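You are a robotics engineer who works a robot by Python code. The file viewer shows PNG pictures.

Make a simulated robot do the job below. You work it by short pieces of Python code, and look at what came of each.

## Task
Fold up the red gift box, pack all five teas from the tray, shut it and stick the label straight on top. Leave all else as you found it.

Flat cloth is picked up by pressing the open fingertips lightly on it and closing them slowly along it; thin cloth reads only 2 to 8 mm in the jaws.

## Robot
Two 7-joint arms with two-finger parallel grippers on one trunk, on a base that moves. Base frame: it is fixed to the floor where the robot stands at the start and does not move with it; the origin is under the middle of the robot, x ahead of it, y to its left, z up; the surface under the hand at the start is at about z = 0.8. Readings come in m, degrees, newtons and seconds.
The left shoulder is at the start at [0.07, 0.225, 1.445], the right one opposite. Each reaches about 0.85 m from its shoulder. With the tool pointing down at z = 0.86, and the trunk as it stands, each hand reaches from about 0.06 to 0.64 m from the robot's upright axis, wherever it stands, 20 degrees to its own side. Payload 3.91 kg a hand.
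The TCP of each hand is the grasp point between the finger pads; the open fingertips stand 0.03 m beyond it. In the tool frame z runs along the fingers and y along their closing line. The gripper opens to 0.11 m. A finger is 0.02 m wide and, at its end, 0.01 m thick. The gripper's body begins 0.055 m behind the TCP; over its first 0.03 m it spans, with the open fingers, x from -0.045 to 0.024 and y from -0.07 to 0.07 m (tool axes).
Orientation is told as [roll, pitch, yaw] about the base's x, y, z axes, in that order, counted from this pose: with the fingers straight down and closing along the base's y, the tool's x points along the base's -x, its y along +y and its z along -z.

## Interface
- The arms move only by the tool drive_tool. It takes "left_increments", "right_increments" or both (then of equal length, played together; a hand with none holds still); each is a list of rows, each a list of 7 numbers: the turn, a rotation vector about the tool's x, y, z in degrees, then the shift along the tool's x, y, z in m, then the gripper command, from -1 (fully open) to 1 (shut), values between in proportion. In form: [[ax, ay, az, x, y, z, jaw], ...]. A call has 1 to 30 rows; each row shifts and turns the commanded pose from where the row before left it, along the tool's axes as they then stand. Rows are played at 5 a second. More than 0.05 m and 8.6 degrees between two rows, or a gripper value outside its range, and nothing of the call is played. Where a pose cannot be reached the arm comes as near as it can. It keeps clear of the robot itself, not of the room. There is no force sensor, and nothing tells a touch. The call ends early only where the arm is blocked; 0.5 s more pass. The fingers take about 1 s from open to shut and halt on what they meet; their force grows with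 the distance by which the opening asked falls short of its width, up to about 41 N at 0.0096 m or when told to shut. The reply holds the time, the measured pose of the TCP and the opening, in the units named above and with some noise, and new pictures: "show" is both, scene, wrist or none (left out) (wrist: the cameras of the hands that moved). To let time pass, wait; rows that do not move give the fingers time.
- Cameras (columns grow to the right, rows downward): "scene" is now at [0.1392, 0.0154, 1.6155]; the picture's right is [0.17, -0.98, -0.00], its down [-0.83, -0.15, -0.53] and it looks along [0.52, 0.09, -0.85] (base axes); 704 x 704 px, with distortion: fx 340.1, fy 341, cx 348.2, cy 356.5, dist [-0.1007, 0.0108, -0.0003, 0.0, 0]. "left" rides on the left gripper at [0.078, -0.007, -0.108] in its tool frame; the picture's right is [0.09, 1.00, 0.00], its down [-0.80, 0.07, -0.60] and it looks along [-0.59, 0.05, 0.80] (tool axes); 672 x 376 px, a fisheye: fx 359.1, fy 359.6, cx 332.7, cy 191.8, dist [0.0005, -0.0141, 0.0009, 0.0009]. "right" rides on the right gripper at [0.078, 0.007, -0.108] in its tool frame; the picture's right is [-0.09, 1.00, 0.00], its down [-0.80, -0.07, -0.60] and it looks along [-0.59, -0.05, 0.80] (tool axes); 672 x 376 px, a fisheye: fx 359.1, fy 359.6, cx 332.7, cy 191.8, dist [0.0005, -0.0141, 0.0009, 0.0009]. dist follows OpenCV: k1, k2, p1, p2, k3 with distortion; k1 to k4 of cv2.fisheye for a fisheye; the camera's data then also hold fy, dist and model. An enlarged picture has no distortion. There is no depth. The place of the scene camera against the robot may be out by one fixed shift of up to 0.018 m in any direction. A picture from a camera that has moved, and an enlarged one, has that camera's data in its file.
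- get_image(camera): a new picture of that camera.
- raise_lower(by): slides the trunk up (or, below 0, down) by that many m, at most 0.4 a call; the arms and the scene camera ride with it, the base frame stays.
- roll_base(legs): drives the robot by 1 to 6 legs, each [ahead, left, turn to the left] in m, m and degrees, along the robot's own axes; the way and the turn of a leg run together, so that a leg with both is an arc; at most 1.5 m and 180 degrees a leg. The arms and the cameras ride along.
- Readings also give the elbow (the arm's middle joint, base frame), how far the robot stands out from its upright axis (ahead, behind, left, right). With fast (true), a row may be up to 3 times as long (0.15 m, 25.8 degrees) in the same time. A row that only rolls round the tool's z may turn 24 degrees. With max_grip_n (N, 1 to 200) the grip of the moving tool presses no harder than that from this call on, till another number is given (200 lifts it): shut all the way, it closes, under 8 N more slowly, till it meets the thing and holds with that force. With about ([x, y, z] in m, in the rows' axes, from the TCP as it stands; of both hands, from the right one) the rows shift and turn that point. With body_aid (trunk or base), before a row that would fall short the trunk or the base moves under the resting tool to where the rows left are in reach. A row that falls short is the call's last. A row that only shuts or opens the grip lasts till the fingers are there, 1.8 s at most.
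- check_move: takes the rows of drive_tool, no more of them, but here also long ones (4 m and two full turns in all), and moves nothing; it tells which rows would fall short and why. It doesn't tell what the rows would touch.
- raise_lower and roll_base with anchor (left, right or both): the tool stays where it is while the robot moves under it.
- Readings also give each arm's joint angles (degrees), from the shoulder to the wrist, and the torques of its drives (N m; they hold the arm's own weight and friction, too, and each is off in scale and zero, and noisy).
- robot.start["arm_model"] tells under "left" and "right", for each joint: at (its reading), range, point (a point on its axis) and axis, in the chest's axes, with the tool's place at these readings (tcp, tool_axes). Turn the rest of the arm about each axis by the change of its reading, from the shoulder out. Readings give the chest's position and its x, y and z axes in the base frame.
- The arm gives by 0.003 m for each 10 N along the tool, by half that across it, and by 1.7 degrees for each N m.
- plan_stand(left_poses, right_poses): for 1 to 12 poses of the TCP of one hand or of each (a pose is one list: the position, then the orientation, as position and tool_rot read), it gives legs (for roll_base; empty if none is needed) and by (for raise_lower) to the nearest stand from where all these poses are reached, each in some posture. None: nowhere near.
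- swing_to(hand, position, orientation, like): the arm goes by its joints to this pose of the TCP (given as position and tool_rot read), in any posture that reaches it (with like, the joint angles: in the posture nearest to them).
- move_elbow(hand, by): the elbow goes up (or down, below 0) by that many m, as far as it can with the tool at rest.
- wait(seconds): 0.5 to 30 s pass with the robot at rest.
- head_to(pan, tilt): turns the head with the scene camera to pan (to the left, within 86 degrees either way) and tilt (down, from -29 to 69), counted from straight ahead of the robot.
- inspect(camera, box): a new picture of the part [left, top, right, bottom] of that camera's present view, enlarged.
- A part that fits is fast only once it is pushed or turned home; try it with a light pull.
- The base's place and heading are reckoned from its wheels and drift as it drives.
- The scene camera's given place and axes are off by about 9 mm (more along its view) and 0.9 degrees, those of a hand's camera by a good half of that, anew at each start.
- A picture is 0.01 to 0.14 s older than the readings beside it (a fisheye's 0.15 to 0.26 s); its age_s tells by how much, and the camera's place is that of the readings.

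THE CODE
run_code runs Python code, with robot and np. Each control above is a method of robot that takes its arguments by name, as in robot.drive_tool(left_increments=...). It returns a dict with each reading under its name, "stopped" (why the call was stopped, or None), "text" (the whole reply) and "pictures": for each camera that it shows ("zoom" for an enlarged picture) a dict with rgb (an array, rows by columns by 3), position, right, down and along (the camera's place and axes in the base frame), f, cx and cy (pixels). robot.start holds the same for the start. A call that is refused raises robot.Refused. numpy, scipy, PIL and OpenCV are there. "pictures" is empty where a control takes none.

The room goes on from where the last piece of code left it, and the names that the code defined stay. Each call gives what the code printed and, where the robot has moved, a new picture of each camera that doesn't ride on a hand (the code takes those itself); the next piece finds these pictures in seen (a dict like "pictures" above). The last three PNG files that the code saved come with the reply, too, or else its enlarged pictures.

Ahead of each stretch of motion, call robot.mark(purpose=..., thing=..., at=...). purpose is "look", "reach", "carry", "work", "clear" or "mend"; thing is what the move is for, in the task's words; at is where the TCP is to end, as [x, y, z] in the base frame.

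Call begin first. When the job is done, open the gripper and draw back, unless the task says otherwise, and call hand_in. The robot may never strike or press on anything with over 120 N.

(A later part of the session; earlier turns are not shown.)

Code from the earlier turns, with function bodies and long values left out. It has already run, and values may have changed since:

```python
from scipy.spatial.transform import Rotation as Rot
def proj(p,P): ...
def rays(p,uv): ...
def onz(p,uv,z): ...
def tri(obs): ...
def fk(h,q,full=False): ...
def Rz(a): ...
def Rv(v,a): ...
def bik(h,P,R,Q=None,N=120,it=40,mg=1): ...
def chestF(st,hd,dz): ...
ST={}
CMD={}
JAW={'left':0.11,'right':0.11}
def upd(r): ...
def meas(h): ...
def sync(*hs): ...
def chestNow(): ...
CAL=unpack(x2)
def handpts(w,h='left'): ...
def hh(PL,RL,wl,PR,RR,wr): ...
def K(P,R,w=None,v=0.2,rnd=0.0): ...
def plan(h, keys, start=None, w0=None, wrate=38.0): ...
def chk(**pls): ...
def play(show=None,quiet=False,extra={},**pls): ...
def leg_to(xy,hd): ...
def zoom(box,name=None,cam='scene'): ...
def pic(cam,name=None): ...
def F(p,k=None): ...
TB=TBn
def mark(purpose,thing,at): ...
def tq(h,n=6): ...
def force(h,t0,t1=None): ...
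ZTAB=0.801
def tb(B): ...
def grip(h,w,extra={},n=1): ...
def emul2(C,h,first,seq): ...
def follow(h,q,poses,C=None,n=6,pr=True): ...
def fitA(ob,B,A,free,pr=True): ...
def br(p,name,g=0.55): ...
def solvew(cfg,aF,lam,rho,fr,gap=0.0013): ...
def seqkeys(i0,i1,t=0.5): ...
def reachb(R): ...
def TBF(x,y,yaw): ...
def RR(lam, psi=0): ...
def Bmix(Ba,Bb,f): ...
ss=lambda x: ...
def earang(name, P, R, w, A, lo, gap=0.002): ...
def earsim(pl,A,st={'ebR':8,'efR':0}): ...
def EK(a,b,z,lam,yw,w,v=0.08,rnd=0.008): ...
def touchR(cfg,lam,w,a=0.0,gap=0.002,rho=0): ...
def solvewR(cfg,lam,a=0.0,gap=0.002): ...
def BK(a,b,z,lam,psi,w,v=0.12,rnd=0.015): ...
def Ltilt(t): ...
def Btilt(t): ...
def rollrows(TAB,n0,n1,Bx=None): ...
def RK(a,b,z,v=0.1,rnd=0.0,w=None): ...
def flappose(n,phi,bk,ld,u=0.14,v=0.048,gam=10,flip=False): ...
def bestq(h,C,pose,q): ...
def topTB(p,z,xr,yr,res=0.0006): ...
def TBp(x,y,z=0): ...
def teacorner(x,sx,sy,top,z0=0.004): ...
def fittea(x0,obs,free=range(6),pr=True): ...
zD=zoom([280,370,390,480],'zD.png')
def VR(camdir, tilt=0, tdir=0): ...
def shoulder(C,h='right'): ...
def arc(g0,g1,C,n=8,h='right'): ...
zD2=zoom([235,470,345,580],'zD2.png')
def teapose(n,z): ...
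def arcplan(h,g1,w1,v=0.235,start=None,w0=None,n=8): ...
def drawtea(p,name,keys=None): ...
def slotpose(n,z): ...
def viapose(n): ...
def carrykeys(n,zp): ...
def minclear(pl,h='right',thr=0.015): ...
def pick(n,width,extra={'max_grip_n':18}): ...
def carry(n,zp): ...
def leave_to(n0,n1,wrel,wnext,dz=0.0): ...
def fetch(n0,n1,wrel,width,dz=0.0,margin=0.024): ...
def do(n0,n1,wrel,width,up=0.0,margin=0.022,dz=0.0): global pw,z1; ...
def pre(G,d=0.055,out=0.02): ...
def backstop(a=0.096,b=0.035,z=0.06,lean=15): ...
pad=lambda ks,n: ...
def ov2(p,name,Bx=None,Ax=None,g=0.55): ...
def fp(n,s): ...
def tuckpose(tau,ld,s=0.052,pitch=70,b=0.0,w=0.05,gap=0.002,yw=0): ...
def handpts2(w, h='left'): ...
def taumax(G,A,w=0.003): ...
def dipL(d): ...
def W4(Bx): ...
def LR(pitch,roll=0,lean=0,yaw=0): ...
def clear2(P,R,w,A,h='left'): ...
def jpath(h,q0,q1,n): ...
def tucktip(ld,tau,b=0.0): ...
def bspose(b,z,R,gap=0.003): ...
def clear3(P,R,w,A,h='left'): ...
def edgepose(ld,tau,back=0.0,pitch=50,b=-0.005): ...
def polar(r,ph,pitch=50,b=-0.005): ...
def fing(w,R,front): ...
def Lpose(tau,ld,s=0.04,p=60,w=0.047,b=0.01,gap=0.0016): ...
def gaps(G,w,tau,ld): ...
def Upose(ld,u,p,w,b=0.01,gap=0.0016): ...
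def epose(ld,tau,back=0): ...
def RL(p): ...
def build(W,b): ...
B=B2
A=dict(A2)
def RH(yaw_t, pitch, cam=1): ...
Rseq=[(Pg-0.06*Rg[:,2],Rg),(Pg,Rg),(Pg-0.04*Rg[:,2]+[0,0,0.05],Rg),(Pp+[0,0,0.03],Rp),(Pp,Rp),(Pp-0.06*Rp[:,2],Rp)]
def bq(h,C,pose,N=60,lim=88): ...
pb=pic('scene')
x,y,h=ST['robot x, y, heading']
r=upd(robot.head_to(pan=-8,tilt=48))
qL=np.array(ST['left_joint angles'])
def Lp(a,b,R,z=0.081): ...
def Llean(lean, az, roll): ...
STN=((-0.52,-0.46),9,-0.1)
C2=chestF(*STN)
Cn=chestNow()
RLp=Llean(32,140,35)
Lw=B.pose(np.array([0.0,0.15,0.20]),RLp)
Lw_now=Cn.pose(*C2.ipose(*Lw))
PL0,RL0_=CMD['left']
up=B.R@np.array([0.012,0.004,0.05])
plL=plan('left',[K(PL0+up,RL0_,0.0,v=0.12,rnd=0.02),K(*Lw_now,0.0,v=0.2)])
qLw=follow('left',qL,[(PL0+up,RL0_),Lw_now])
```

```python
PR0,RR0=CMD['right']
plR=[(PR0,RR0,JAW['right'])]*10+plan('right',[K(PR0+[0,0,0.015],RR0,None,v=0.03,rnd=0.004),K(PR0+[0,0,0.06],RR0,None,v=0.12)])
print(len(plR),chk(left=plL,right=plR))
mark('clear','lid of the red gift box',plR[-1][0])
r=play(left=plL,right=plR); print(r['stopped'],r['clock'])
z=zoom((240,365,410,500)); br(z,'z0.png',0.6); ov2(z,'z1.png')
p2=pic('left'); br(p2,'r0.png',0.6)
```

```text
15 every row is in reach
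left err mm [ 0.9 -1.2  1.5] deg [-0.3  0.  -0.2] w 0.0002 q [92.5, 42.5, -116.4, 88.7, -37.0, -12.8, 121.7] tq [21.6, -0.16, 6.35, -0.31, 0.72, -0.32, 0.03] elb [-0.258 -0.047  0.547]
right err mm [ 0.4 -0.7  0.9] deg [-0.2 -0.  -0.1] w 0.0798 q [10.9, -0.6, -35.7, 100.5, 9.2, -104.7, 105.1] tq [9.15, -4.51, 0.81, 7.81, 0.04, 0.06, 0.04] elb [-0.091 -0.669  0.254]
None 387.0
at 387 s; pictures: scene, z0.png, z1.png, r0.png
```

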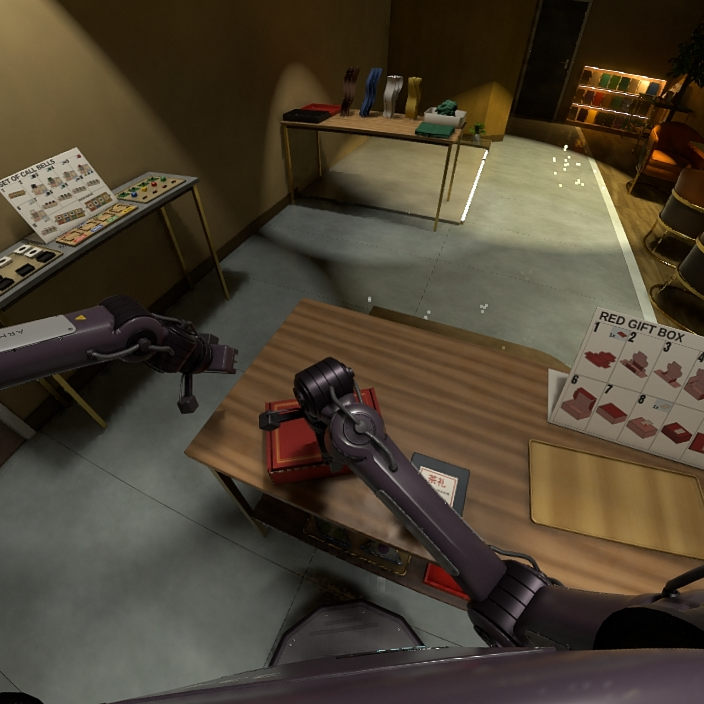

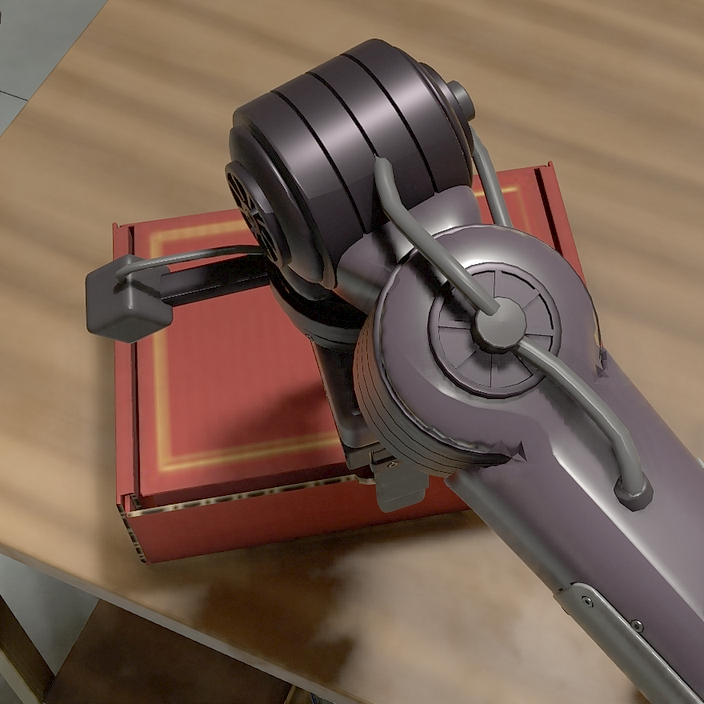

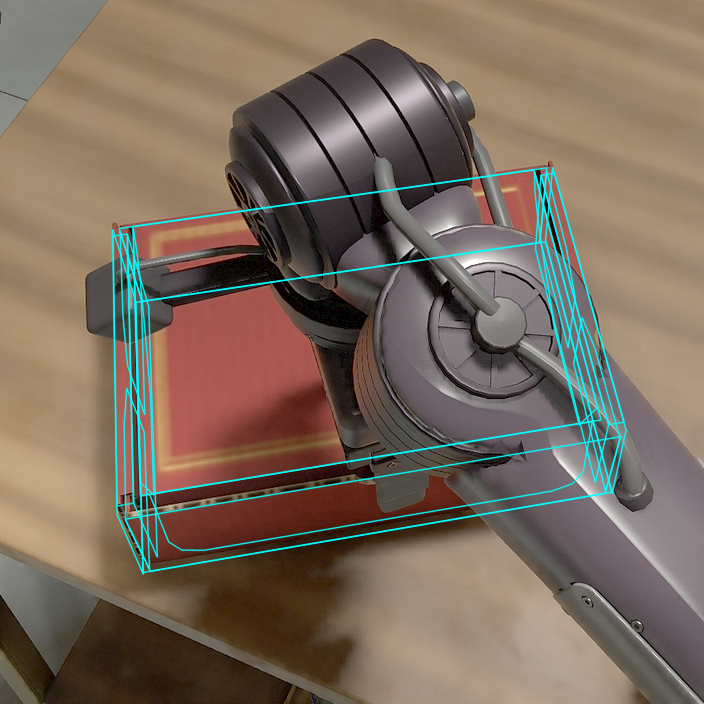

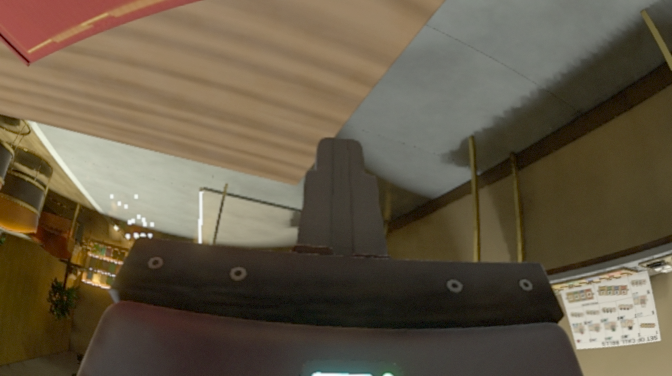

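```python
za=zoom((255,435,305,485)); br(za,'z0.png',0.6)
tgt=TB.p([STN[0][0],STN[0][1],0])[:2]; lg=leg_to(tgt,TB.ang+STN[1]); print(lg)
Cn=chestNow(); mark('reach','label',C2.pose(*Cn.ipose(*CMD['right']))[0])
r=upd(robot.roll_base(legs=[lg])); sync(); print(r['stopped'],r['clock'],r['robot x, y, heading'])
x,y,h=ST['robot x, y, heading']; print(TB.inv([x,y,0])[:2],h-TB.ang)
```

```text
[-0.15748689925438808, 0.15957713444991975, -20.261477889048706]
None 389.3 [-0.1446, 0.1276, -10.2]
[-0.5172 -0.4573] 9.46147788904872
at 389 s; pictures: scene, z0.png
```

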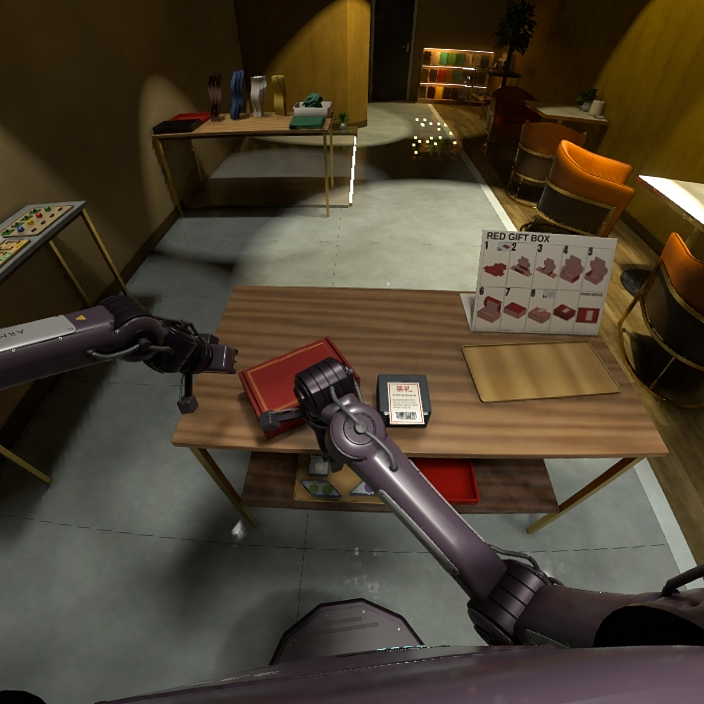

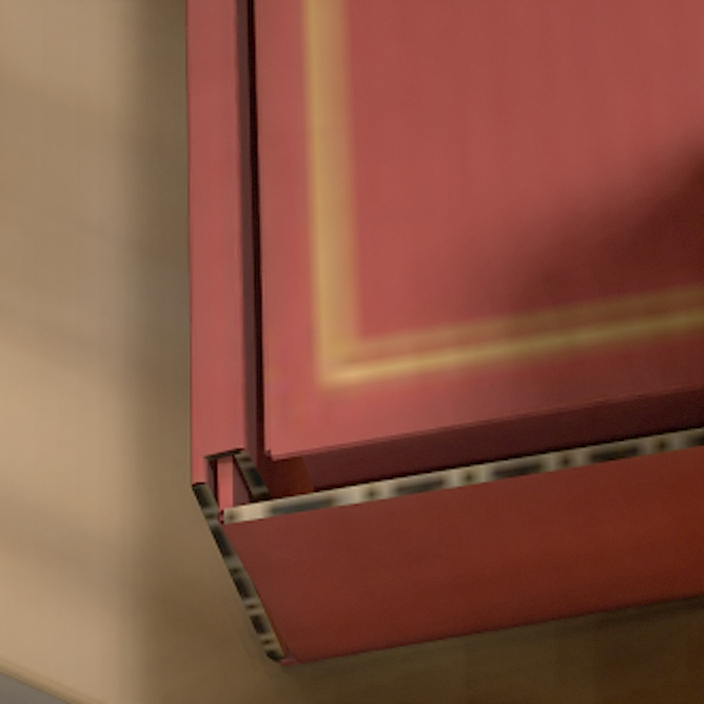

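```python
zD3=zoom((370,365,440,435)); br(zD3,'z0.png',0.7)
zE=zoom((360,410,440,470)); br(zE,'z1.png',0.7)
print(CAL)
```

```text
{'S': array([-0.0014, -0.006 , -0.0095, -0.0034,  0.0029, -0.0003,  0.0006,  0.0042, -0.003 ]), 'L': array([ 0.0012, -0.0099, -0.0033, -0.0028, -0.0015, -0.0072]), 'R': array([-0.0013, -0.0008, -0.0036,  0.0044, -0.0017, -0.0015])}
at 389 s; pictures: z0.png, z1.png
```

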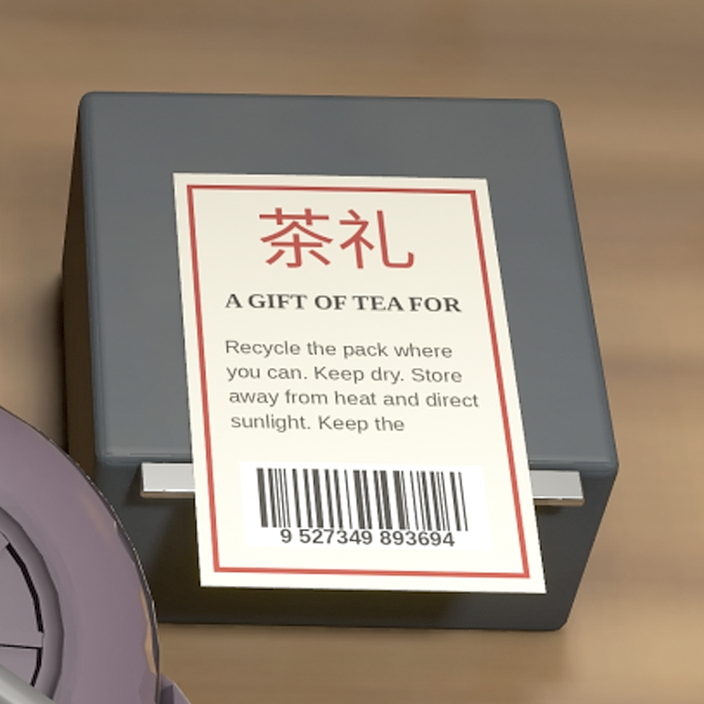

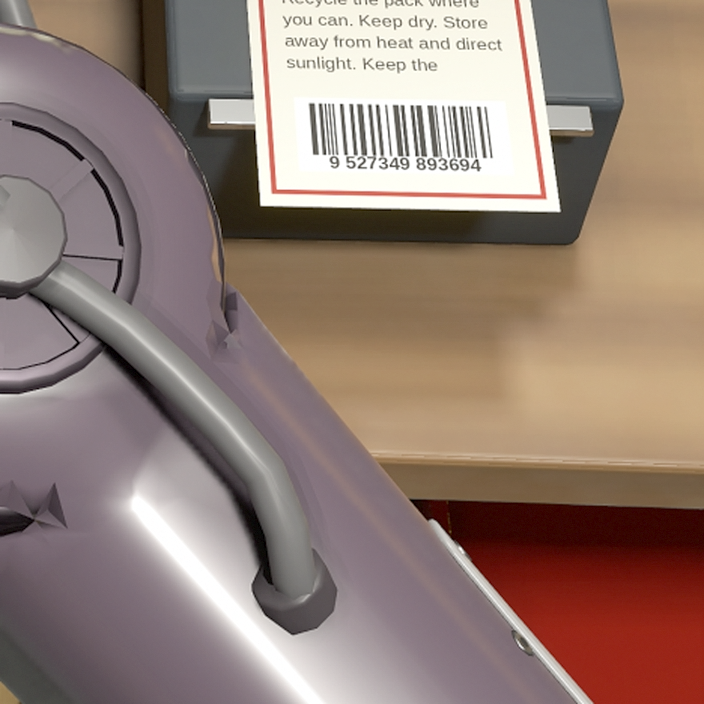

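```python
c3=[(173.5,173),(486,179),(545,593),(201,586)]
c2=[(202,246),(447,161),(554,543),(276,657)]
c1=[(180,264),(346,137),(611,319),(448,471)]
for i in range(4):
    X,e=tri([(F(zD3),c3[i]),(F(zD2),c2[i]),(F(zD),c1[i])]); print(TB.inv(X).round(4),np.round(e,4))
for zt in (0.070,0.073,0.076):
    q=TB.inv(onz(F(zD3),c3,ZTAB+zt)); print(zt,q[:,:2].round(4).tolist(),np.linalg.norm(q-np.roll(q,-1,0),axis=1).round(4))
print('edge',TB.inv(onz(F(zE),[(380,456),(700,466)],ZTAB)).round(4))
print('disp foot',TB.inv(onz(F(zD3),[(170,623),(558,630)],ZTAB)).round(4))
print('disp top front',TB.inv(onz(F(zD3),[(110,458),(610,466)],ZTAB+0.072)).round(4))
print('plate',TB.inv(onz(F(zD3),[(141,492),(583,499)],ZTAB+0.071)).round(4))
```

```text
[ 0.1391 -0.5166  0.0765] [0.002  0.0011 0.0019]
[ 0.1406 -0.5925  0.0756] [0.0016 0.0013 0.0018]
[ 0.0265 -0.5936  0.0756] [0.0017 0.0009 0.002 ]
[ 0.0253 -0.518   0.0759] [0.002  0.0008 0.0021]
0.07 [[0.1425, -0.5158], [0.1437, -0.5924], [0.0282, -0.5937], [0.027, -0.5173]] [0.0766 0.1155 0.0764 0.1155]
0.073 [[0.1402, -0.5155], [0.1414, -0.5917], [0.0264, -0.593], [0.0252, -0.517]] [0.0762 0.115  0.0761 0.115 ]
0.076 [[0.1379, -0.5151], [0.1391, -0.591], [0.0246, -0.5923], [0.0234, -0.5166]] [0.0759 0.1144 0.0757 0.1144]
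edge [[-0.0058 -0.5542  0.    ]
 [-0.0054 -0.6389  0.    ]]
disp foot [[ 0.058  -0.5179  0.    ]
 [ 0.0598 -0.6125  0.    ]]
disp top front [[ 0.0584 -0.4978  0.072 ]
 [ 0.0607 -0.6118  0.072 ]]
plate [[ 0.0502 -0.5047  0.071 ]
 [ 0.0523 -0.6049  0.071 ]]
at 389 s; pictures: none, as the robot has not moved
```

```python
Cn=chestNow(); qR=np.array(ST['right_joint angles'])
LBY=0.65; Rg=RH(LBY,1.0); Lnear=TBp(0.0255,-0.555,0.0745); Pg=Lnear-0.011*Rg[:,2]; Ppre=Pg-0.05*Rg[:,2]
q1,m=bestq('right',Cn,(Ppre,Rg),[-16,11,-33,83,46,16,109]); print(q1.round(),m)
def tclear(P,R,w,h='right'):
    o={}
    for part,pts in handpts(w,h).items():
        Wt=TB.inv(pts@R.T+P)
        bd=lambda lo,hi: np.linalg.norm(np.maximum(np.maximum(np.array(lo)-Wt,Wt-np.array(hi)),0),axis=1).min()
        o['tab']=min(o.get('tab',9),bd([-0.006,-1.3,-0.025],[0.6,0,0])); o['disp']=min(o.get('disp',9),bd([0.05,-0.615,0],[0.172,-0.495,0.075])); o['lab']=min(o.get('lab',9),bd([0.0255,-0.593,0.074],[0.14,-0.517,0.075]))
        Wb=B.inv(pts@R.T+P); o['box']=min(o.get('box',9),np.linalg.norm(np.maximum(np.maximum(np.array([-0.09,-0.129,0])-Wb,Wb-np.array([0.085,0.129,0.081])),0),axis=1).min())
    return {k:int(round(v*1000)) for k,v in o.items()}
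jp=jpath('right',qR,q1,16)
for P,R in jp: print(TB.inv(P).round(3),tclear(P,R,0.05), round(float(np.degrees(np.arcsin(-R[2,2])))))
```

```text
[-15.  11. -36.  80.  49.  18. 111.] 34.46883866460278
[-0.062 -0.393  0.149] {'tab': 127, 'disp': 137, 'lab': 145, 'box': 104} 79
[-0.051 -0.392  0.133] {'tab': 110, 'disp': 127, 'lab': 137, 'box': 88} 75
[-0.04  -0.393  0.117] {'tab': 92, 'disp': 116, 'lab': 129, 'box': 75} 70
[-0.029 -0.397  0.104] {'tab': 73, 'disp': 104, 'lab': 119, 'box': 65} 65
[-0.02  -0.404  0.091] {'tab': 55, 'disp': 92, 'lab': 103, 'box': 59} 60
[-0.011 -0.413  0.081] {'tab': 39, 'disp': 79, 'lab': 88, 'box': 57} 56
[-0.004 -0.425  0.072] {'tab': 26, 'disp': 64, 'lab': 74, 'box': 57} 51
[ 0.002 -0.438  0.065] {'tab': 18, 'disp': 49, 'lab': 63, 'box': 60} 45
[ 0.005 -0.452  0.06 ] {'tab': 13, 'disp': 33, 'lab': 53, 'box': 65} 40
[ 0.007 -0.468  0.057] {'tab': 10, 'disp': 16, 'lab': 36, 'box': 74} 35
[ 0.006 -0.484  0.056] {'tab': 9, 'disp': 0, 'lab': 20, 'box': 84} 29
[ 0.003 -0.5    0.056] {'tab': 11, 'disp': 6, 'lab': 4, 'box': 97} 24
[-0.003 -0.516  0.059] {'tab': 16, 'disp': 15, 'lab': 0, 'box': 113} 18
[-0.011 -0.531  0.063] {'tab': 22, 'disp': 27, 'lab': 6, 'box': 130} 12
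[-0.022 -0.544  0.069] {'tab': 30, 'disp': 42, 'lab': 21, 'box': 149} 7
[-0.036 -0.556  0.076] {'tab': 40, 'disp': 56, 'lab': 39, 'box': 168} 1
at 389 s; pictures: none, as the robot has not moved
```

```python
Rm=Rot.from_matrix(jp[6][1]).as_matrix(); Pm=TBp(-0.06,-0.46,0.135)
qm,m=bestq('right',Cn,(Pm,Rm),qR*0.55+q1*0.45); 
Q,e,mg,pts=bik('right',*Cn.ipose(Pm,Rm),Q=(qR*0.56+q1*0.44)[None],it=20); qm=Q[0]; print(qm.round(),e,mg)
j1=jpath('right',qR,qm,6); off=CMD['right'][0]-Cn.pose(*fk('right',qR))[0]; print('fk off',off.round(4))
keys=[K(P+off*(1-(i+1)/6),R,None,v=0.2) for i,(P,R) in enumerate(j1)]+[K(Ppre,Rg,0.034,v=0.2)]
for i,k in enumerate(keys[:-1]): k['w']=0.08-(i+1)*0.003
pl=plan('right',keys,wrate=38); print(len(pl),chk(right=pl))
for P,R,w in pl: print(TB.inv(P).round(3),tclear(P,R,w), round(float(np.degrees(np.arcsin(-R[2,2])))),round(hh(*CMD['left'],0,P,R,w),2))
```

```text
[ -8.  14. -41. 113.  39. -60. 101.] [0.] [31.2923]
fk off [ 0.0027  0.0016 -0.0009]
12 every row is in reach
[-0.068 -0.399  0.153] {'tab': 132, 'disp': 135, 'lab': 143, 'box': 103} 78 0.11
[-0.064 -0.407  0.142] {'tab': 125, 'disp': 122, 'lab': 131, 'box': 102} 71 0.12
[-0.061 -0.42   0.136] {'tab': 118, 'disp': 109, 'lab': 116, 'box': 106} 65 0.14
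[-0.06  -0.436  0.133] {'tab': 111, 'disp': 97, 'lab': 101, 'box': 115} 58 0.15
[-0.06  -0.456  0.135] {'tab': 108, 'disp': 90, 'lab': 88, 'box': 129} 52 0.17
[-0.057 -0.471  0.128] {'tab': 97, 'disp': 84, 'lab': 76, 'box': 136} 45 0.19
[-0.054 -0.485  0.119] {'tab': 85, 'disp': 78, 'lab': 65, 'box': 141} 38 0.21
[-0.05  -0.499  0.111] {'tab': 73, 'disp': 73, 'lab': 56, 'box': 146} 30 0.23
[-0.046 -0.513  0.102] {'tab': 64, 'disp': 69, 'lab': 50, 'box': 151} 23 0.25
[-0.043 -0.528  0.093] {'tab': 57, 'disp': 65, 'lab': 45, 'box': 157} 16 0.26
[-0.039 -0.542  0.084] {'tab': 52, 'disp': 61, 'lab': 40, 'box': 162} 8 0.28
[-0.035 -0.556  0.076] {'tab': 48, 'disp': 56, 'lab': 35, 'box': 168} 1 0.3
at 389 s; pictures: scene
```

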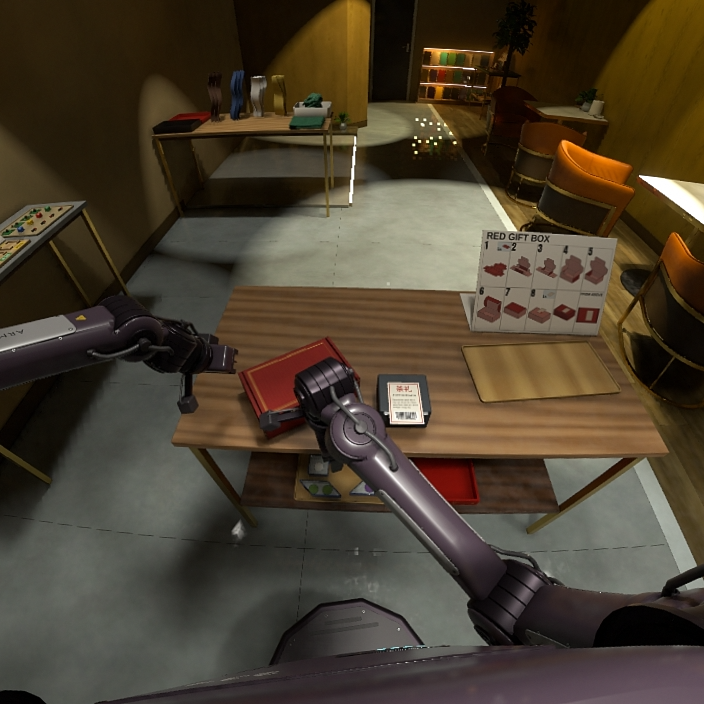

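```python
mark('reach','label',Pg)
r=play(right=pl); print(r['stopped'],r['clock'])
pr=pic('right'); br(pr,'r0.png',0.6)
zr=zoom((230,40,450,200),cam='right'); br(zr,'z0.png',0.6)
zB=zoom((230,325,370,445)); br(zB,'z1.png',0.6)
```

```text
right err mm [-0.3 -0.7 -0.7] deg [ 0.1 -0.  -0.2] w 0.0346 q [0.4, 22.6, -65.4, 74.5, 72.6, 0.0, 127.3] tq [5.13, 0.05, 1.46, 5.59, 1.33, 0.88, 0.04] elb [-0.384 -0.764  0.263]
None 392.6
at 393 s; pictures: scene, r0.png, z0.png, z1.png
```

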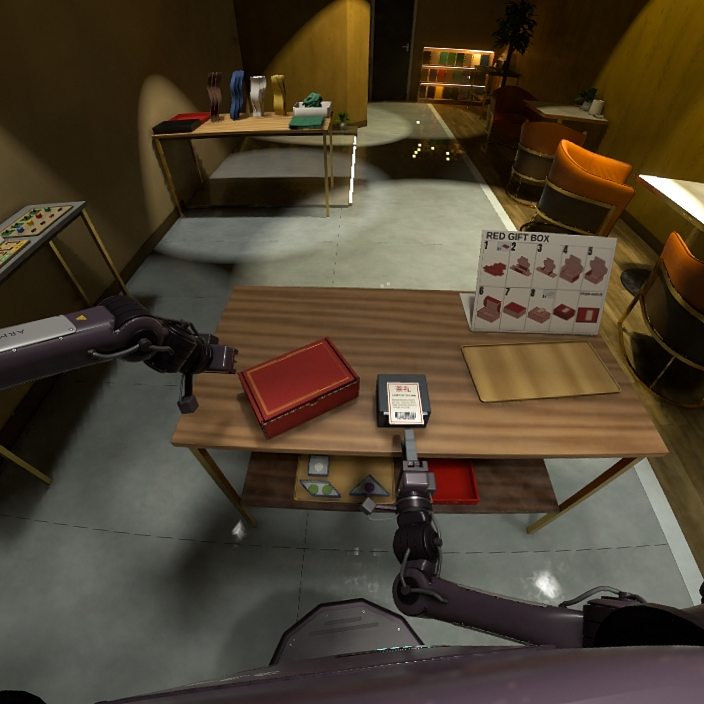

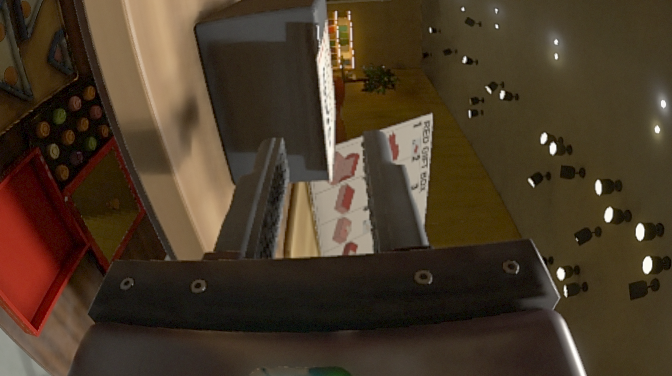

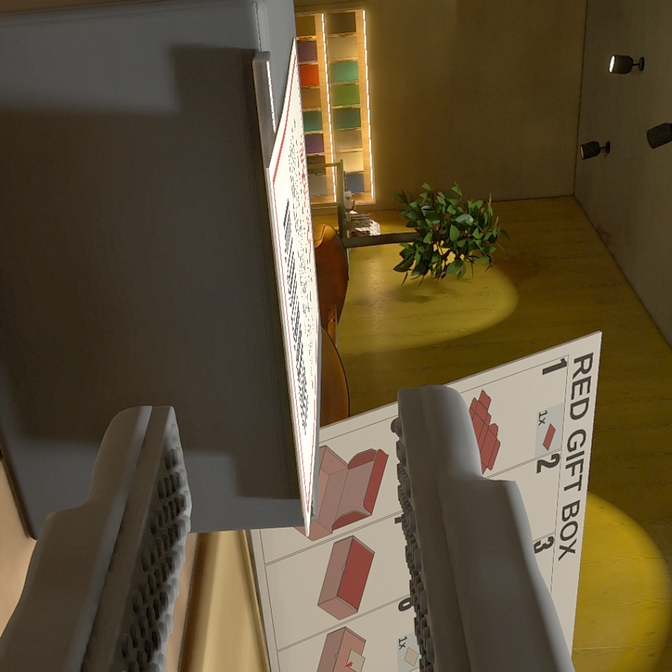

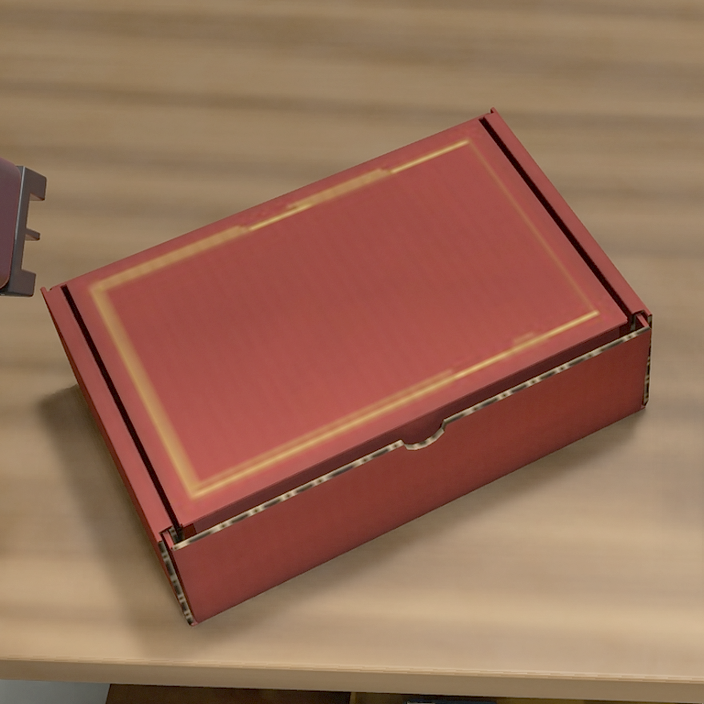

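```python
for uvr,uvs in [((269,178),c3[3]),((308,530),c3[2]),((295,38),c3[0])]:
    X,e=tri([(F(zr),uvr),(F(zD3),uvs)]); print(TB.inv(X).round(4),np.round(e,4))
Pm_,Rm_=meas('right'); print('tcp',TB.inv(Pm_).round(4))
w_=ST['right_gripper_width']
print('finger corners',[proj(F(zr),(Pm_+Rm_@np.array(v))[None])[0].round() for v in [(0.01,w_/2,0.03),(0.01,-w_/2,0.03),(-0.01,w_/2,0.03),(-0.01,-w_/2,0.03)]])
ob=[(zB,'lid',(0.32,0.1155),(184,527)),(zB,'lid',(0.32,-0.1155),(629,321)),(zB,'lid',(0.163,-0.1155),(478,120)),(zB,'lid',(0.163,0.1155),(67,287))]
B3,A3=fitA(ob,B,A,['x','y','yaw']); B4,A4=fitA(ob,B,A,['x','y','yaw','z','lid'])
ov2(zB,'z1.png',B3,A3)
```

```text
[ 0.024  -0.5191  0.074 ] [0.0024 0.0024]
[ 0.0256 -0.593   0.074 ] [0.0003 0.0003]
[ 0.1389 -0.5168  0.0744] [0.0016 0.0016]
tcp [-0.0355 -0.5564  0.0749]
finger corners [array([391., 386.]), array([169., 403.]), array([395., 495.]), array([189., 509.])]
(array([ 0.1451, -0.2994]), np.float64(32.58)) z 0.8010 rp [0. 0.] {'back': 90.0, 'front': 87.0, 'efL': 90.0, 'lid': 90.0, 'ebL': 90.0, 'oL': 90.0, 'sL': 90.0, 'iL': 90.0, 'ebR': 90.0, 'efR': 90.0, 'oR': 90.0, 'sR': 90.0, 'iR': 90.0, 'dL': 87.4, 'dR': 88.9, 'tuck': 88.0} res [-1  0  1 -3  1  1  0  1]
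(array([ 0.1472, -0.2988]), np.float64(32.57)) z 0.7995 rp [0. 0.] {'back': 90.0, 'front': 87.0, 'efL': 90.0, 'lid': 91.1, 'ebL': 90.0, 'oL': 90.0, 'sL': 90.0, 'iL': 90.0, 'ebR': 90.0, 'efR': 90.0, 'oR': 90.0, 'sR': 90.0, 'iR': 90.0, 'dL': 87.4, 'dR': 88.9, 'tuck': 88.0} res [ 0  1 -1 -1  1  0  0  0]
at 393 s; pictures: z1.png
```

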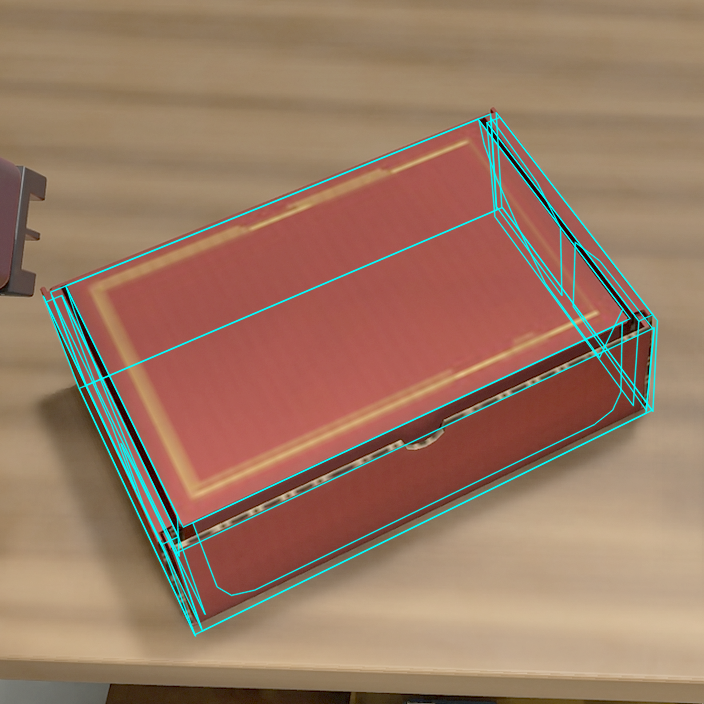

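```python
B=B3
Rg=RH(LBY,0.5); Pg=TBp(0.0145,-0.5555,0.0738)
pl=plan('right',[K(Pg-0.012*Rg[:,2],Rg,0.022,v=0.07),K(Pg,Rg,0.018,v=0.04)]); print(len(pl),chk(right=pl))
mark('reach','label',Pg)
r=play(right=pl); print(r['stopped'])
zr=zoom((230,60,450,260),cam='right'); br(zr,'z0.png',0.6)
zD4=zoom((370,370,450,450)); br(zD4,'z1.png',0.7)
```

```text
5 every row is in reach
right err mm [ 0.2 -0.4 -0.7] deg [ 0.   0.1 -0.2] w 0.0236 q [5.0, 20.5, -62.0, 68.8, 67.1, -0.1, 129.3] tq [6.5, 0.05, 1.72, 5.95, 1.4, 0.74, 0.02] elb [-0.362 -0.75   0.258]
None
at 394 s; pictures: scene, z0.png, z1.png
```

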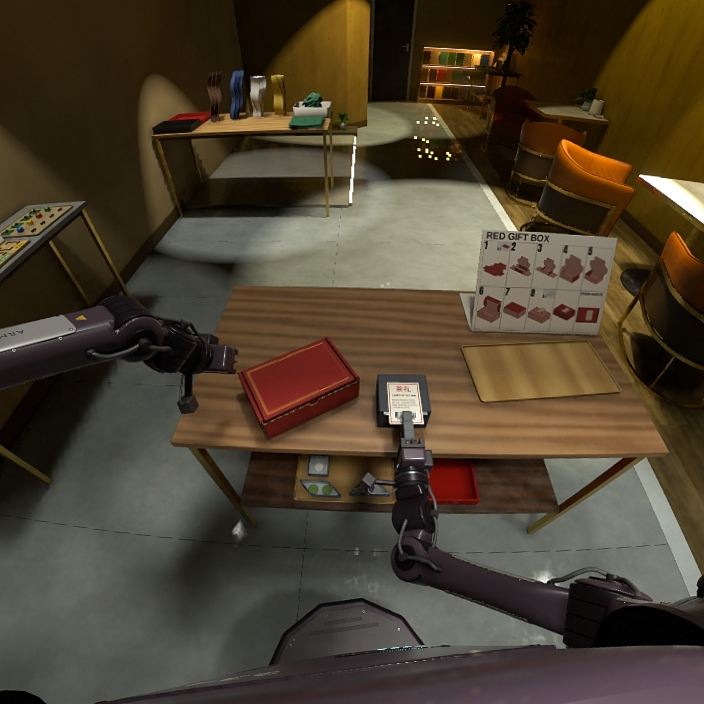

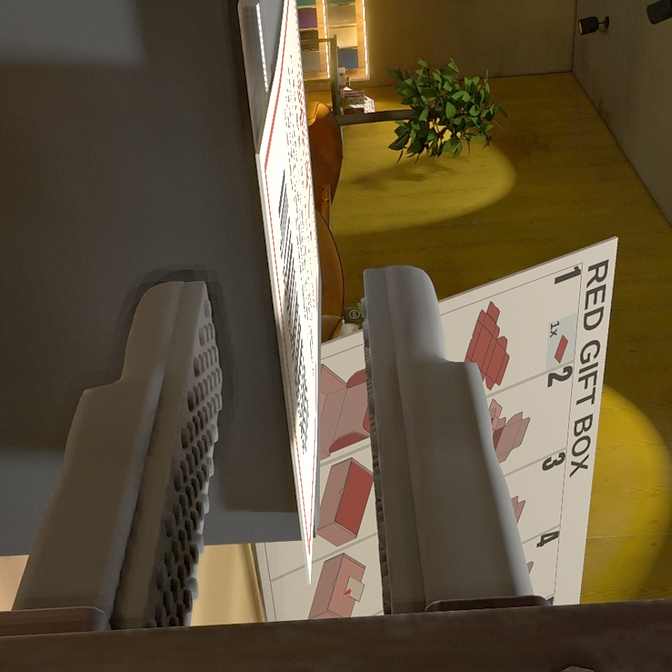

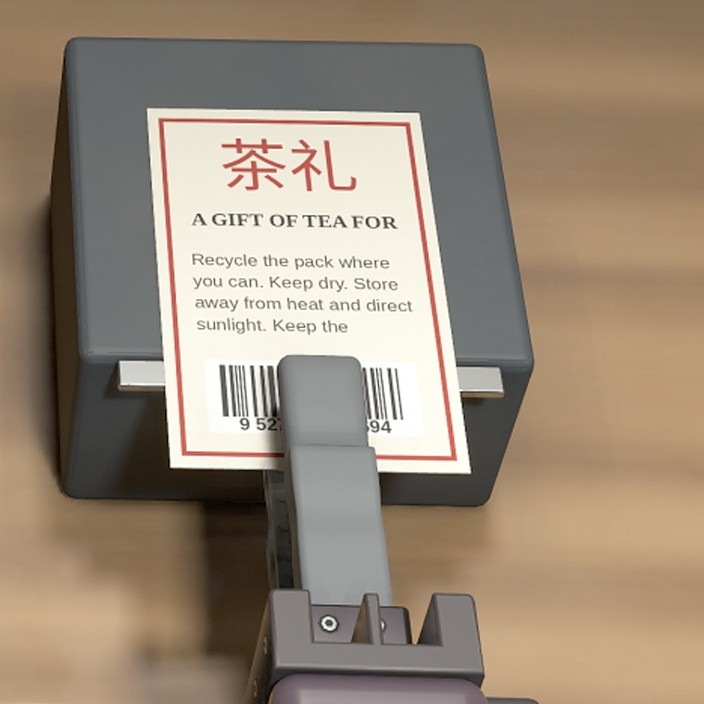

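```python
mark('reach','label',Pg)
print('w',grip('right',0.0,extra={'max_grip_n':30}))
t0R=tq('right')
zr=zoom((230,60,450,260),cam='right'); br(zr,'r0.png',0.6)
P1=Pg-0.015*Rg[:,2]+[0,0,0.002]
pl=plan('right',[K(P1,Rg,0.0,v=0.025)])
mark('work','label, drawn off its dispenser',P1)
r=play(right=pl); print(r['stopped'],force('right',t0R).round(1))
zr=zoom((230,60,450,260),cam='right'); br(zr,'z0.png',0.6)
zD5=zoom((370,370,450,450)); br(zD5,'z1.png',0.7)
```

```text
w 0.0002
right err mm [ 2.   0.3 -1.3] deg [-0.2 -0.3 -0.2] w 0.0001 q [3.4, 20.9, -62.3, 70.3, 68.5, 0.8, 128.6] tq [4.34, 0.38, 0.91, 5.67, 1.22, 0.79, 0.08] elb [-0.372 -0.753  0.258]
None [-3.7  1.3  1.8]
at 396 s; pictures: scene, r0.png, z0.png, z1.png
```

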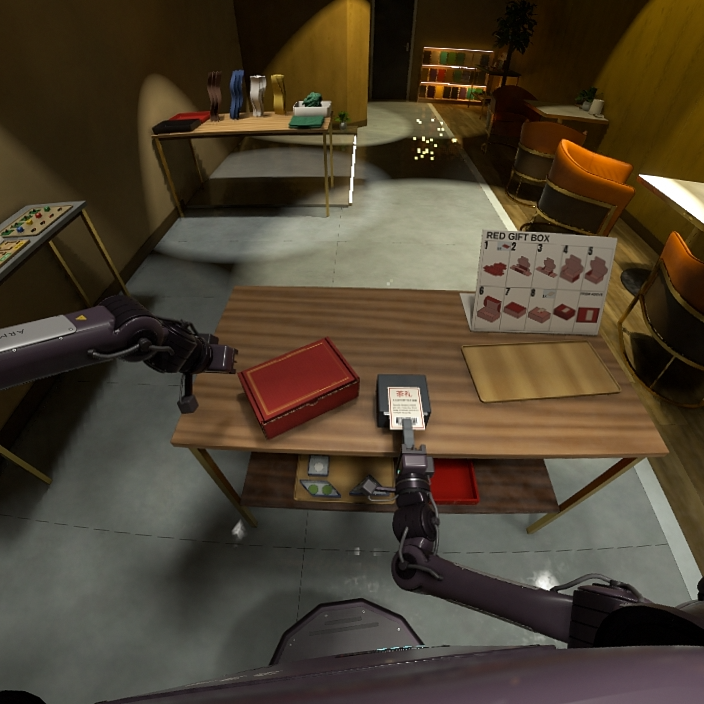

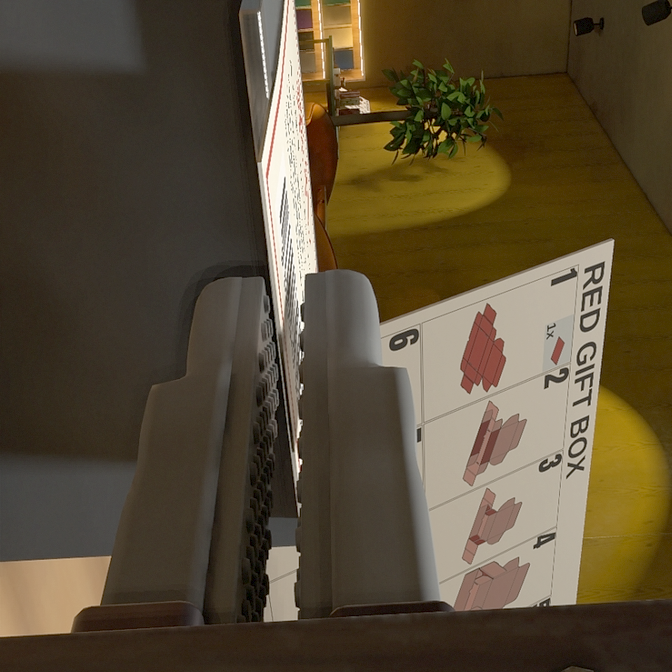

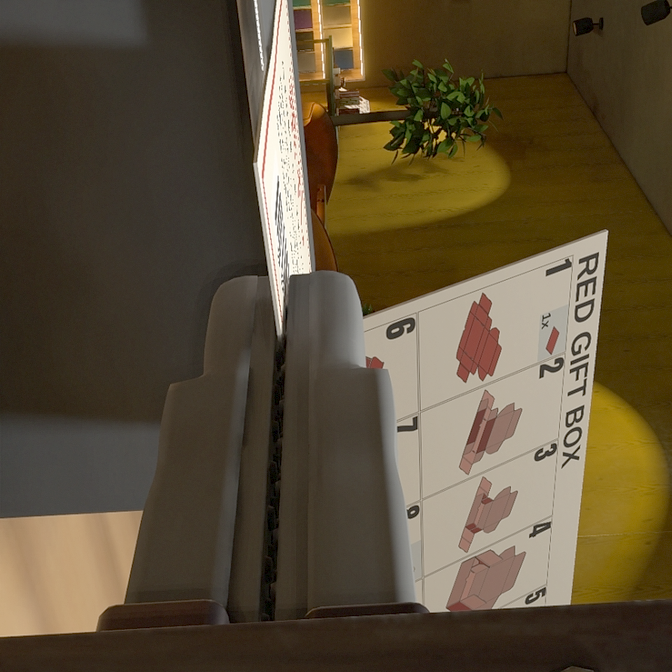

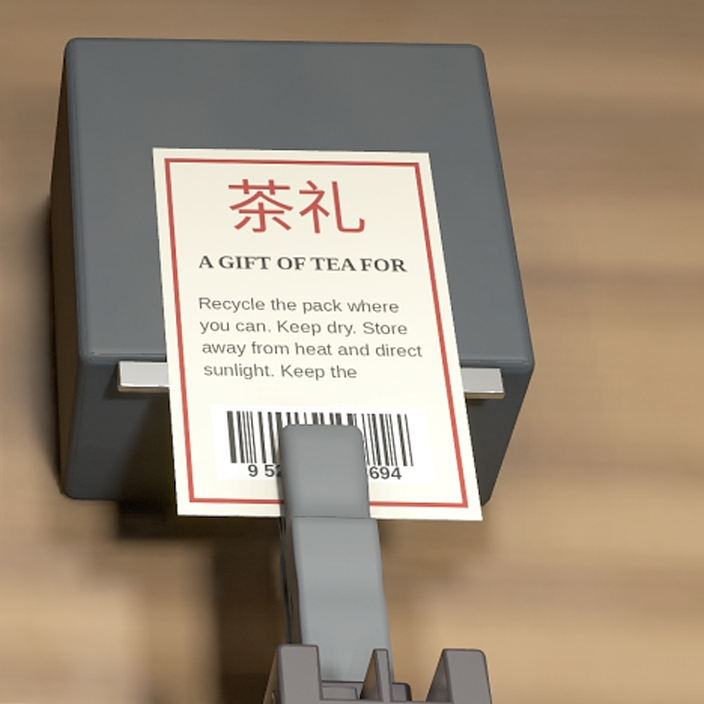

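```python
byaw=tb(B)[1]; BL=-0.019
def labpose(pitch,ztip,a0=0.0,b0=BL,dyaw=0.0):
    # hand pose with the label centre over (a0,b0); ztip = height of the pinch plane at the fingertips
    R=RH(byaw+dyaw,pitch); c=B.p([a0,b0,0]); P=c-0.0685*R[:,2]; P[2]=ZTAB+ztip-0.03*R[2,2]; return P,R
Ph,Rh=labpose(4,0.108)
P1=CMD['right'][0]
keys=[K(P1-0.008*Rg[:,2]+[0,0,0.035],Rg,0.0,v=0.08,rnd=0.015),K((P1+Ph)/2+[0,0,0.03],RH(16,2),0.0,v=0.16,rnd=0.04),K(Ph,Rh,0.0,v=0.14)]
pl=plan('right',keys); print(len(pl),chk(right=pl))
for P,R,w in pl: print(TB.inv(P).round(3),tclear(P,R,w),'far end z',round((P+0.126*R[:,2])[2]-ZTAB,3),round(hh(*CMD['left'],0,P,R,w),2))
```

```text
10 every row is in reach
[-0.004 -0.556  0.091] {'tab': 58, 'disp': 25, 'lab': 6, 'box': 144} far end z 0.09 0.28
[-0.006 -0.553  0.108] {'tab': 67, 'disp': 34, 'lab': 22, 'box': 144} far end z 0.106 0.27
[ 0.003 -0.535  0.113] {'tab': 62, 'disp': 32, 'lab': 28, 'box': 128} far end z 0.112 0.25
[ 0.019 -0.507  0.117] {'tab': 54, 'disp': 31, 'lab': 27, 'box': 101} far end z 0.114 0.23
[ 0.034 -0.48   0.12 ] {'tab': 52, 'disp': 33, 'lab': 37, 'box': 75} far end z 0.116 0.21
[ 0.048 -0.454  0.121] {'tab': 53, 'disp': 43, 'lab': 20, 'box': 53} far end z 0.116 0.19
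[ 0.061 -0.428  0.12 ] {'tab': 52, 'disp': 27, 'lab': 26, 'box': 33} far end z 0.114 0.18
[ 0.074 -0.402  0.116] {'tab': 49, 'disp': 30, 'lab': 40, 'box': 24} far end z 0.11 0.16
[ 0.086 -0.377  0.113] {'tab': 47, 'disp': 41, 'lab': 49, 'box': 17} far end z 0.106 0.15
[ 0.098 -0.352  0.11 ] {'tab': 44, 'disp': 50, 'lab': 63, 'box': 14} far end z 0.101 0.14
at 396 s; pictures: scene
```

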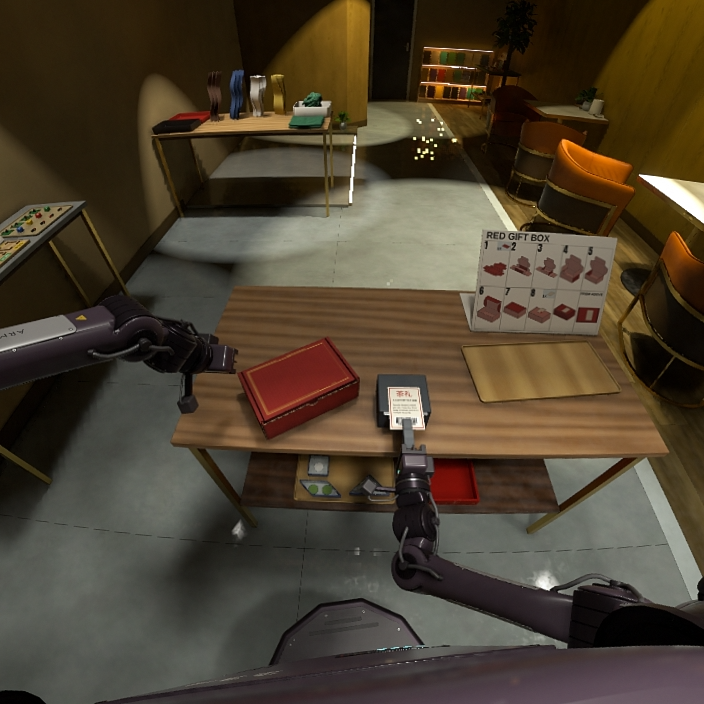

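```python
mark('carry','label',Ph)
r=play(right=pl[:3]); print(r['stopped'])
zr=zoom((230,0,450,220),cam='right'); br(zr,'z0.png',0.6)
zD6=zoom((355,350,445,440)); br(zD6,'z1.png',0.7)
```

```text
right err mm [ 0.7 -0.2 -1.8] deg [-0.3 -0.  -0.1] w 0.0001 q [4.5, 25.4, -64.6, 81.0, 67.0, -3.5, 123.1] tq [6.64, 0.21, 1.98, 5.94, 1.21, 1.03, 0.07] elb [-0.362 -0.775  0.269]
None
at 397 s; pictures: scene, z0.png, z1.png
```

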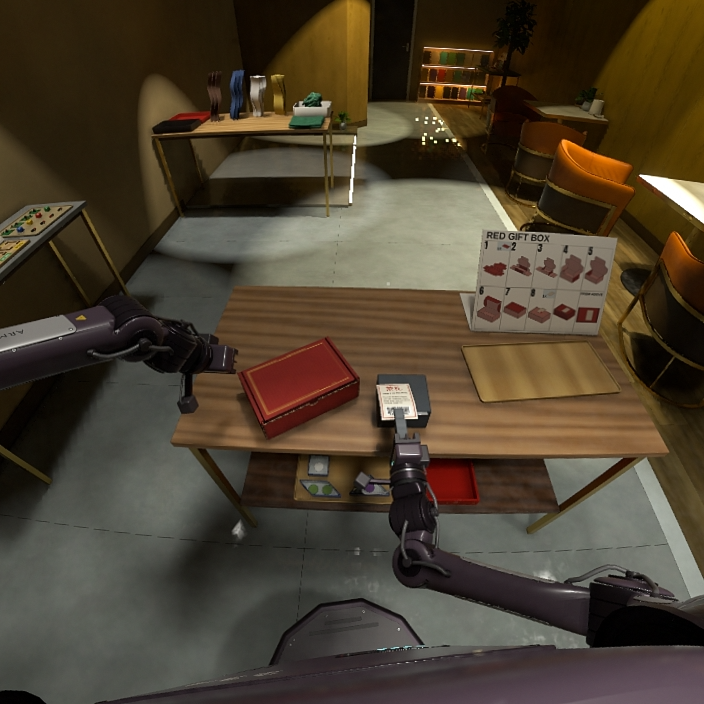

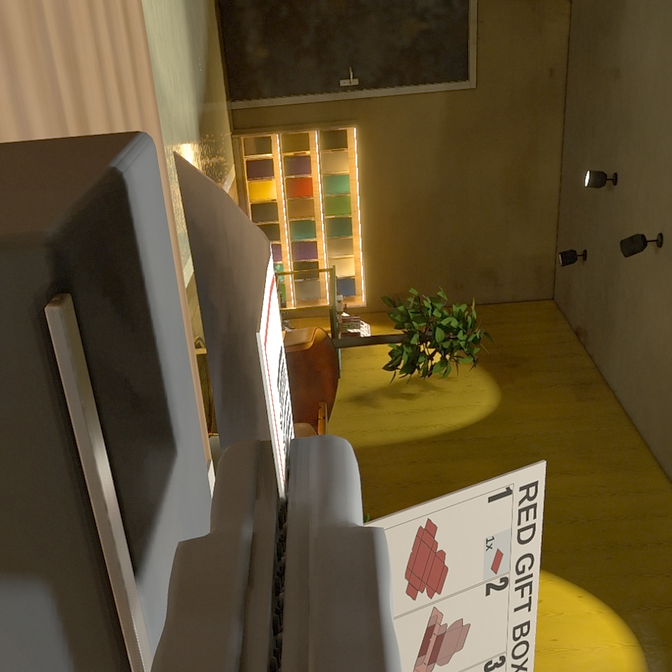

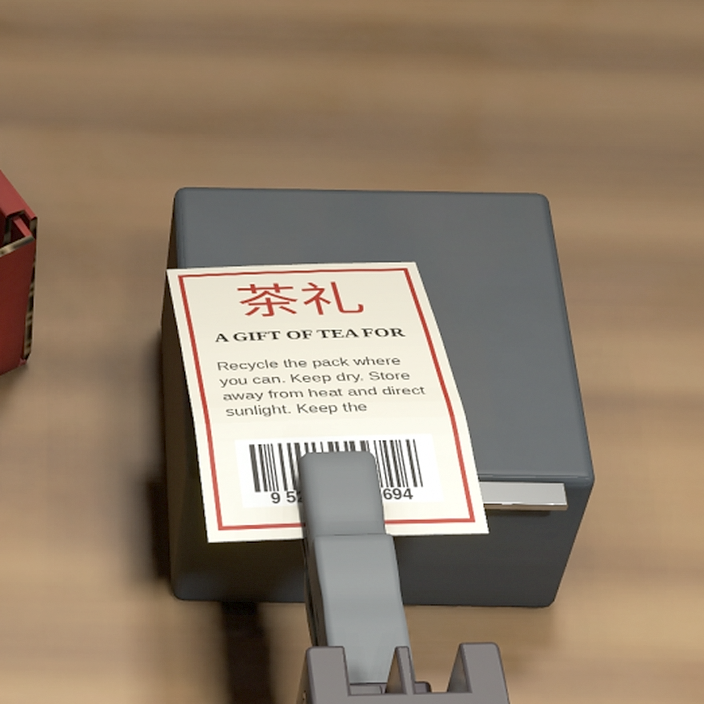

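```python
Pm_,Rm_=meas('right')
for nm,uvr,uvs in [('far L',(175,152),(166,269)),('near L',(258,335),(207,543))]:
    X,e=tri([(F(zr),uvr),(F(zD6),uvs)]); print(nm,TB.inv(X).round(4),np.round(e,4),'tool',((X-Pm_)@Rm_).round(4))
# left edge profile: cut the hand camera's rays with the label's left edge plane
o=np.array(F(zr)['position'])
for uv in [(258,335),(271,246),(238,205),(206,177),(175,152)]:
    d=rays(F(zr),uv)[0]; s=(0.038-(o-Pm_)@Rm_[:,0])/(d@Rm_[:,0]); print(uv,((o+s*d-Pm_)@Rm_).round(4))
print(Rm_.round(2))
```

```text
far L [ 0.1218 -0.4906  0.0861] [0.0021 0.0021] tool [ 0.0369 -0.0238  0.1208]
near L [ 0.0098 -0.4979  0.1118] [0.0022 0.0022] tool [0.0366 0.0005 0.0083]
(258, 335) [ 0.038   0.0011 -0.0013]
(271, 246) [0.038  0.0014 0.0333]
(238, 205) [ 0.038  -0.0051  0.0579]
(206, 177) [ 0.038  -0.0126  0.0799]
(175, 152) [ 0.038  -0.0215  0.1045]
[[ 0.28  0.01  0.96]
 [ 0.96  0.   -0.28]
 [-0.01  1.   -0.01]]
at 397 s; pictures: none, as the robot has not moved
```

```python
Ph,Rh=labpose(0,0.119,a0=0.003)
P1=CMD['right'][0]
keys=[K(P1+(Ph-P1)*0.2+[0,0,0.018],RH(10,0.5),0.0,v=0.12,rnd=0.02),K(P1+(Ph-P1)*0.75+[0,0,0.016],RH(27,0),0.0,v=0.16,rnd=0.03),K(Ph,Rh,0.0,v=0.09)]
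pl=plan('right',keys); print(len(pl),chk(right=pl))
for P,R,w in pl: print(TB.inv(P).round(3),tclear(P,R,w),'far end z',round((P+R@[0,-0.025,0.121])[2]-ZTAB,3))
mark('carry','label',Ph)
r=play(right=pl); print(r['stopped'])
zr=zoom((200,0,450,250),cam='right'); br(zr,'z0.png',0.6)
zB=zoom((230,320,370,450)); br(zB,'z1.png',0.7)
```

```text
9 every row is in reach
[ 0.013 -0.517  0.123] {'tab': 62, 'disp': 38, 'lab': 34, 'box': 112} far end z 0.097
[ 0.024 -0.496  0.131] {'tab': 64, 'disp': 46, 'lab': 42, 'box': 95} far end z 0.105
[ 0.036 -0.472  0.133] {'tab': 63, 'disp': 46, 'lab': 32, 'box': 76} far end z 0.107
[ 0.05  -0.445  0.133] {'tab': 63, 'disp': 37, 'lab': 17, 'box': 56} far end z 0.108
[ 0.064 -0.42   0.133] {'tab': 63, 'disp': 23, 'lab': 29, 'box': 44} far end z 0.108
[ 0.074 -0.4    0.132] {'tab': 62, 'disp': 28, 'lab': 37, 'box': 41} far end z 0.107
[ 0.084 -0.381  0.128] {'tab': 58, 'disp': 38, 'lab': 45, 'box': 33} far end z 0.103
[ 0.093 -0.365  0.124] {'tab': 54, 'disp': 45, 'lab': 55, 'box': 28} far end z 0.099
[ 0.1   -0.351  0.119] {'tab': 49, 'disp': 50, 'lab': 65, 'box': 23} far end z 0.094
right err mm [0.4 0.1 0.7] deg [-0.1 -0.2 -0. ] w 0.0001 q [26.1, 11.1, -68.2, 56.3, 37.2, 8.3, 131.9] tq [12.21, -2.16, 2.67, 6.33, 1.4, 0.71, 0.03] elb [-0.269 -0.685  0.28 ]
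None
at 400 s; pictures: scene, z0.png, z1.png
```

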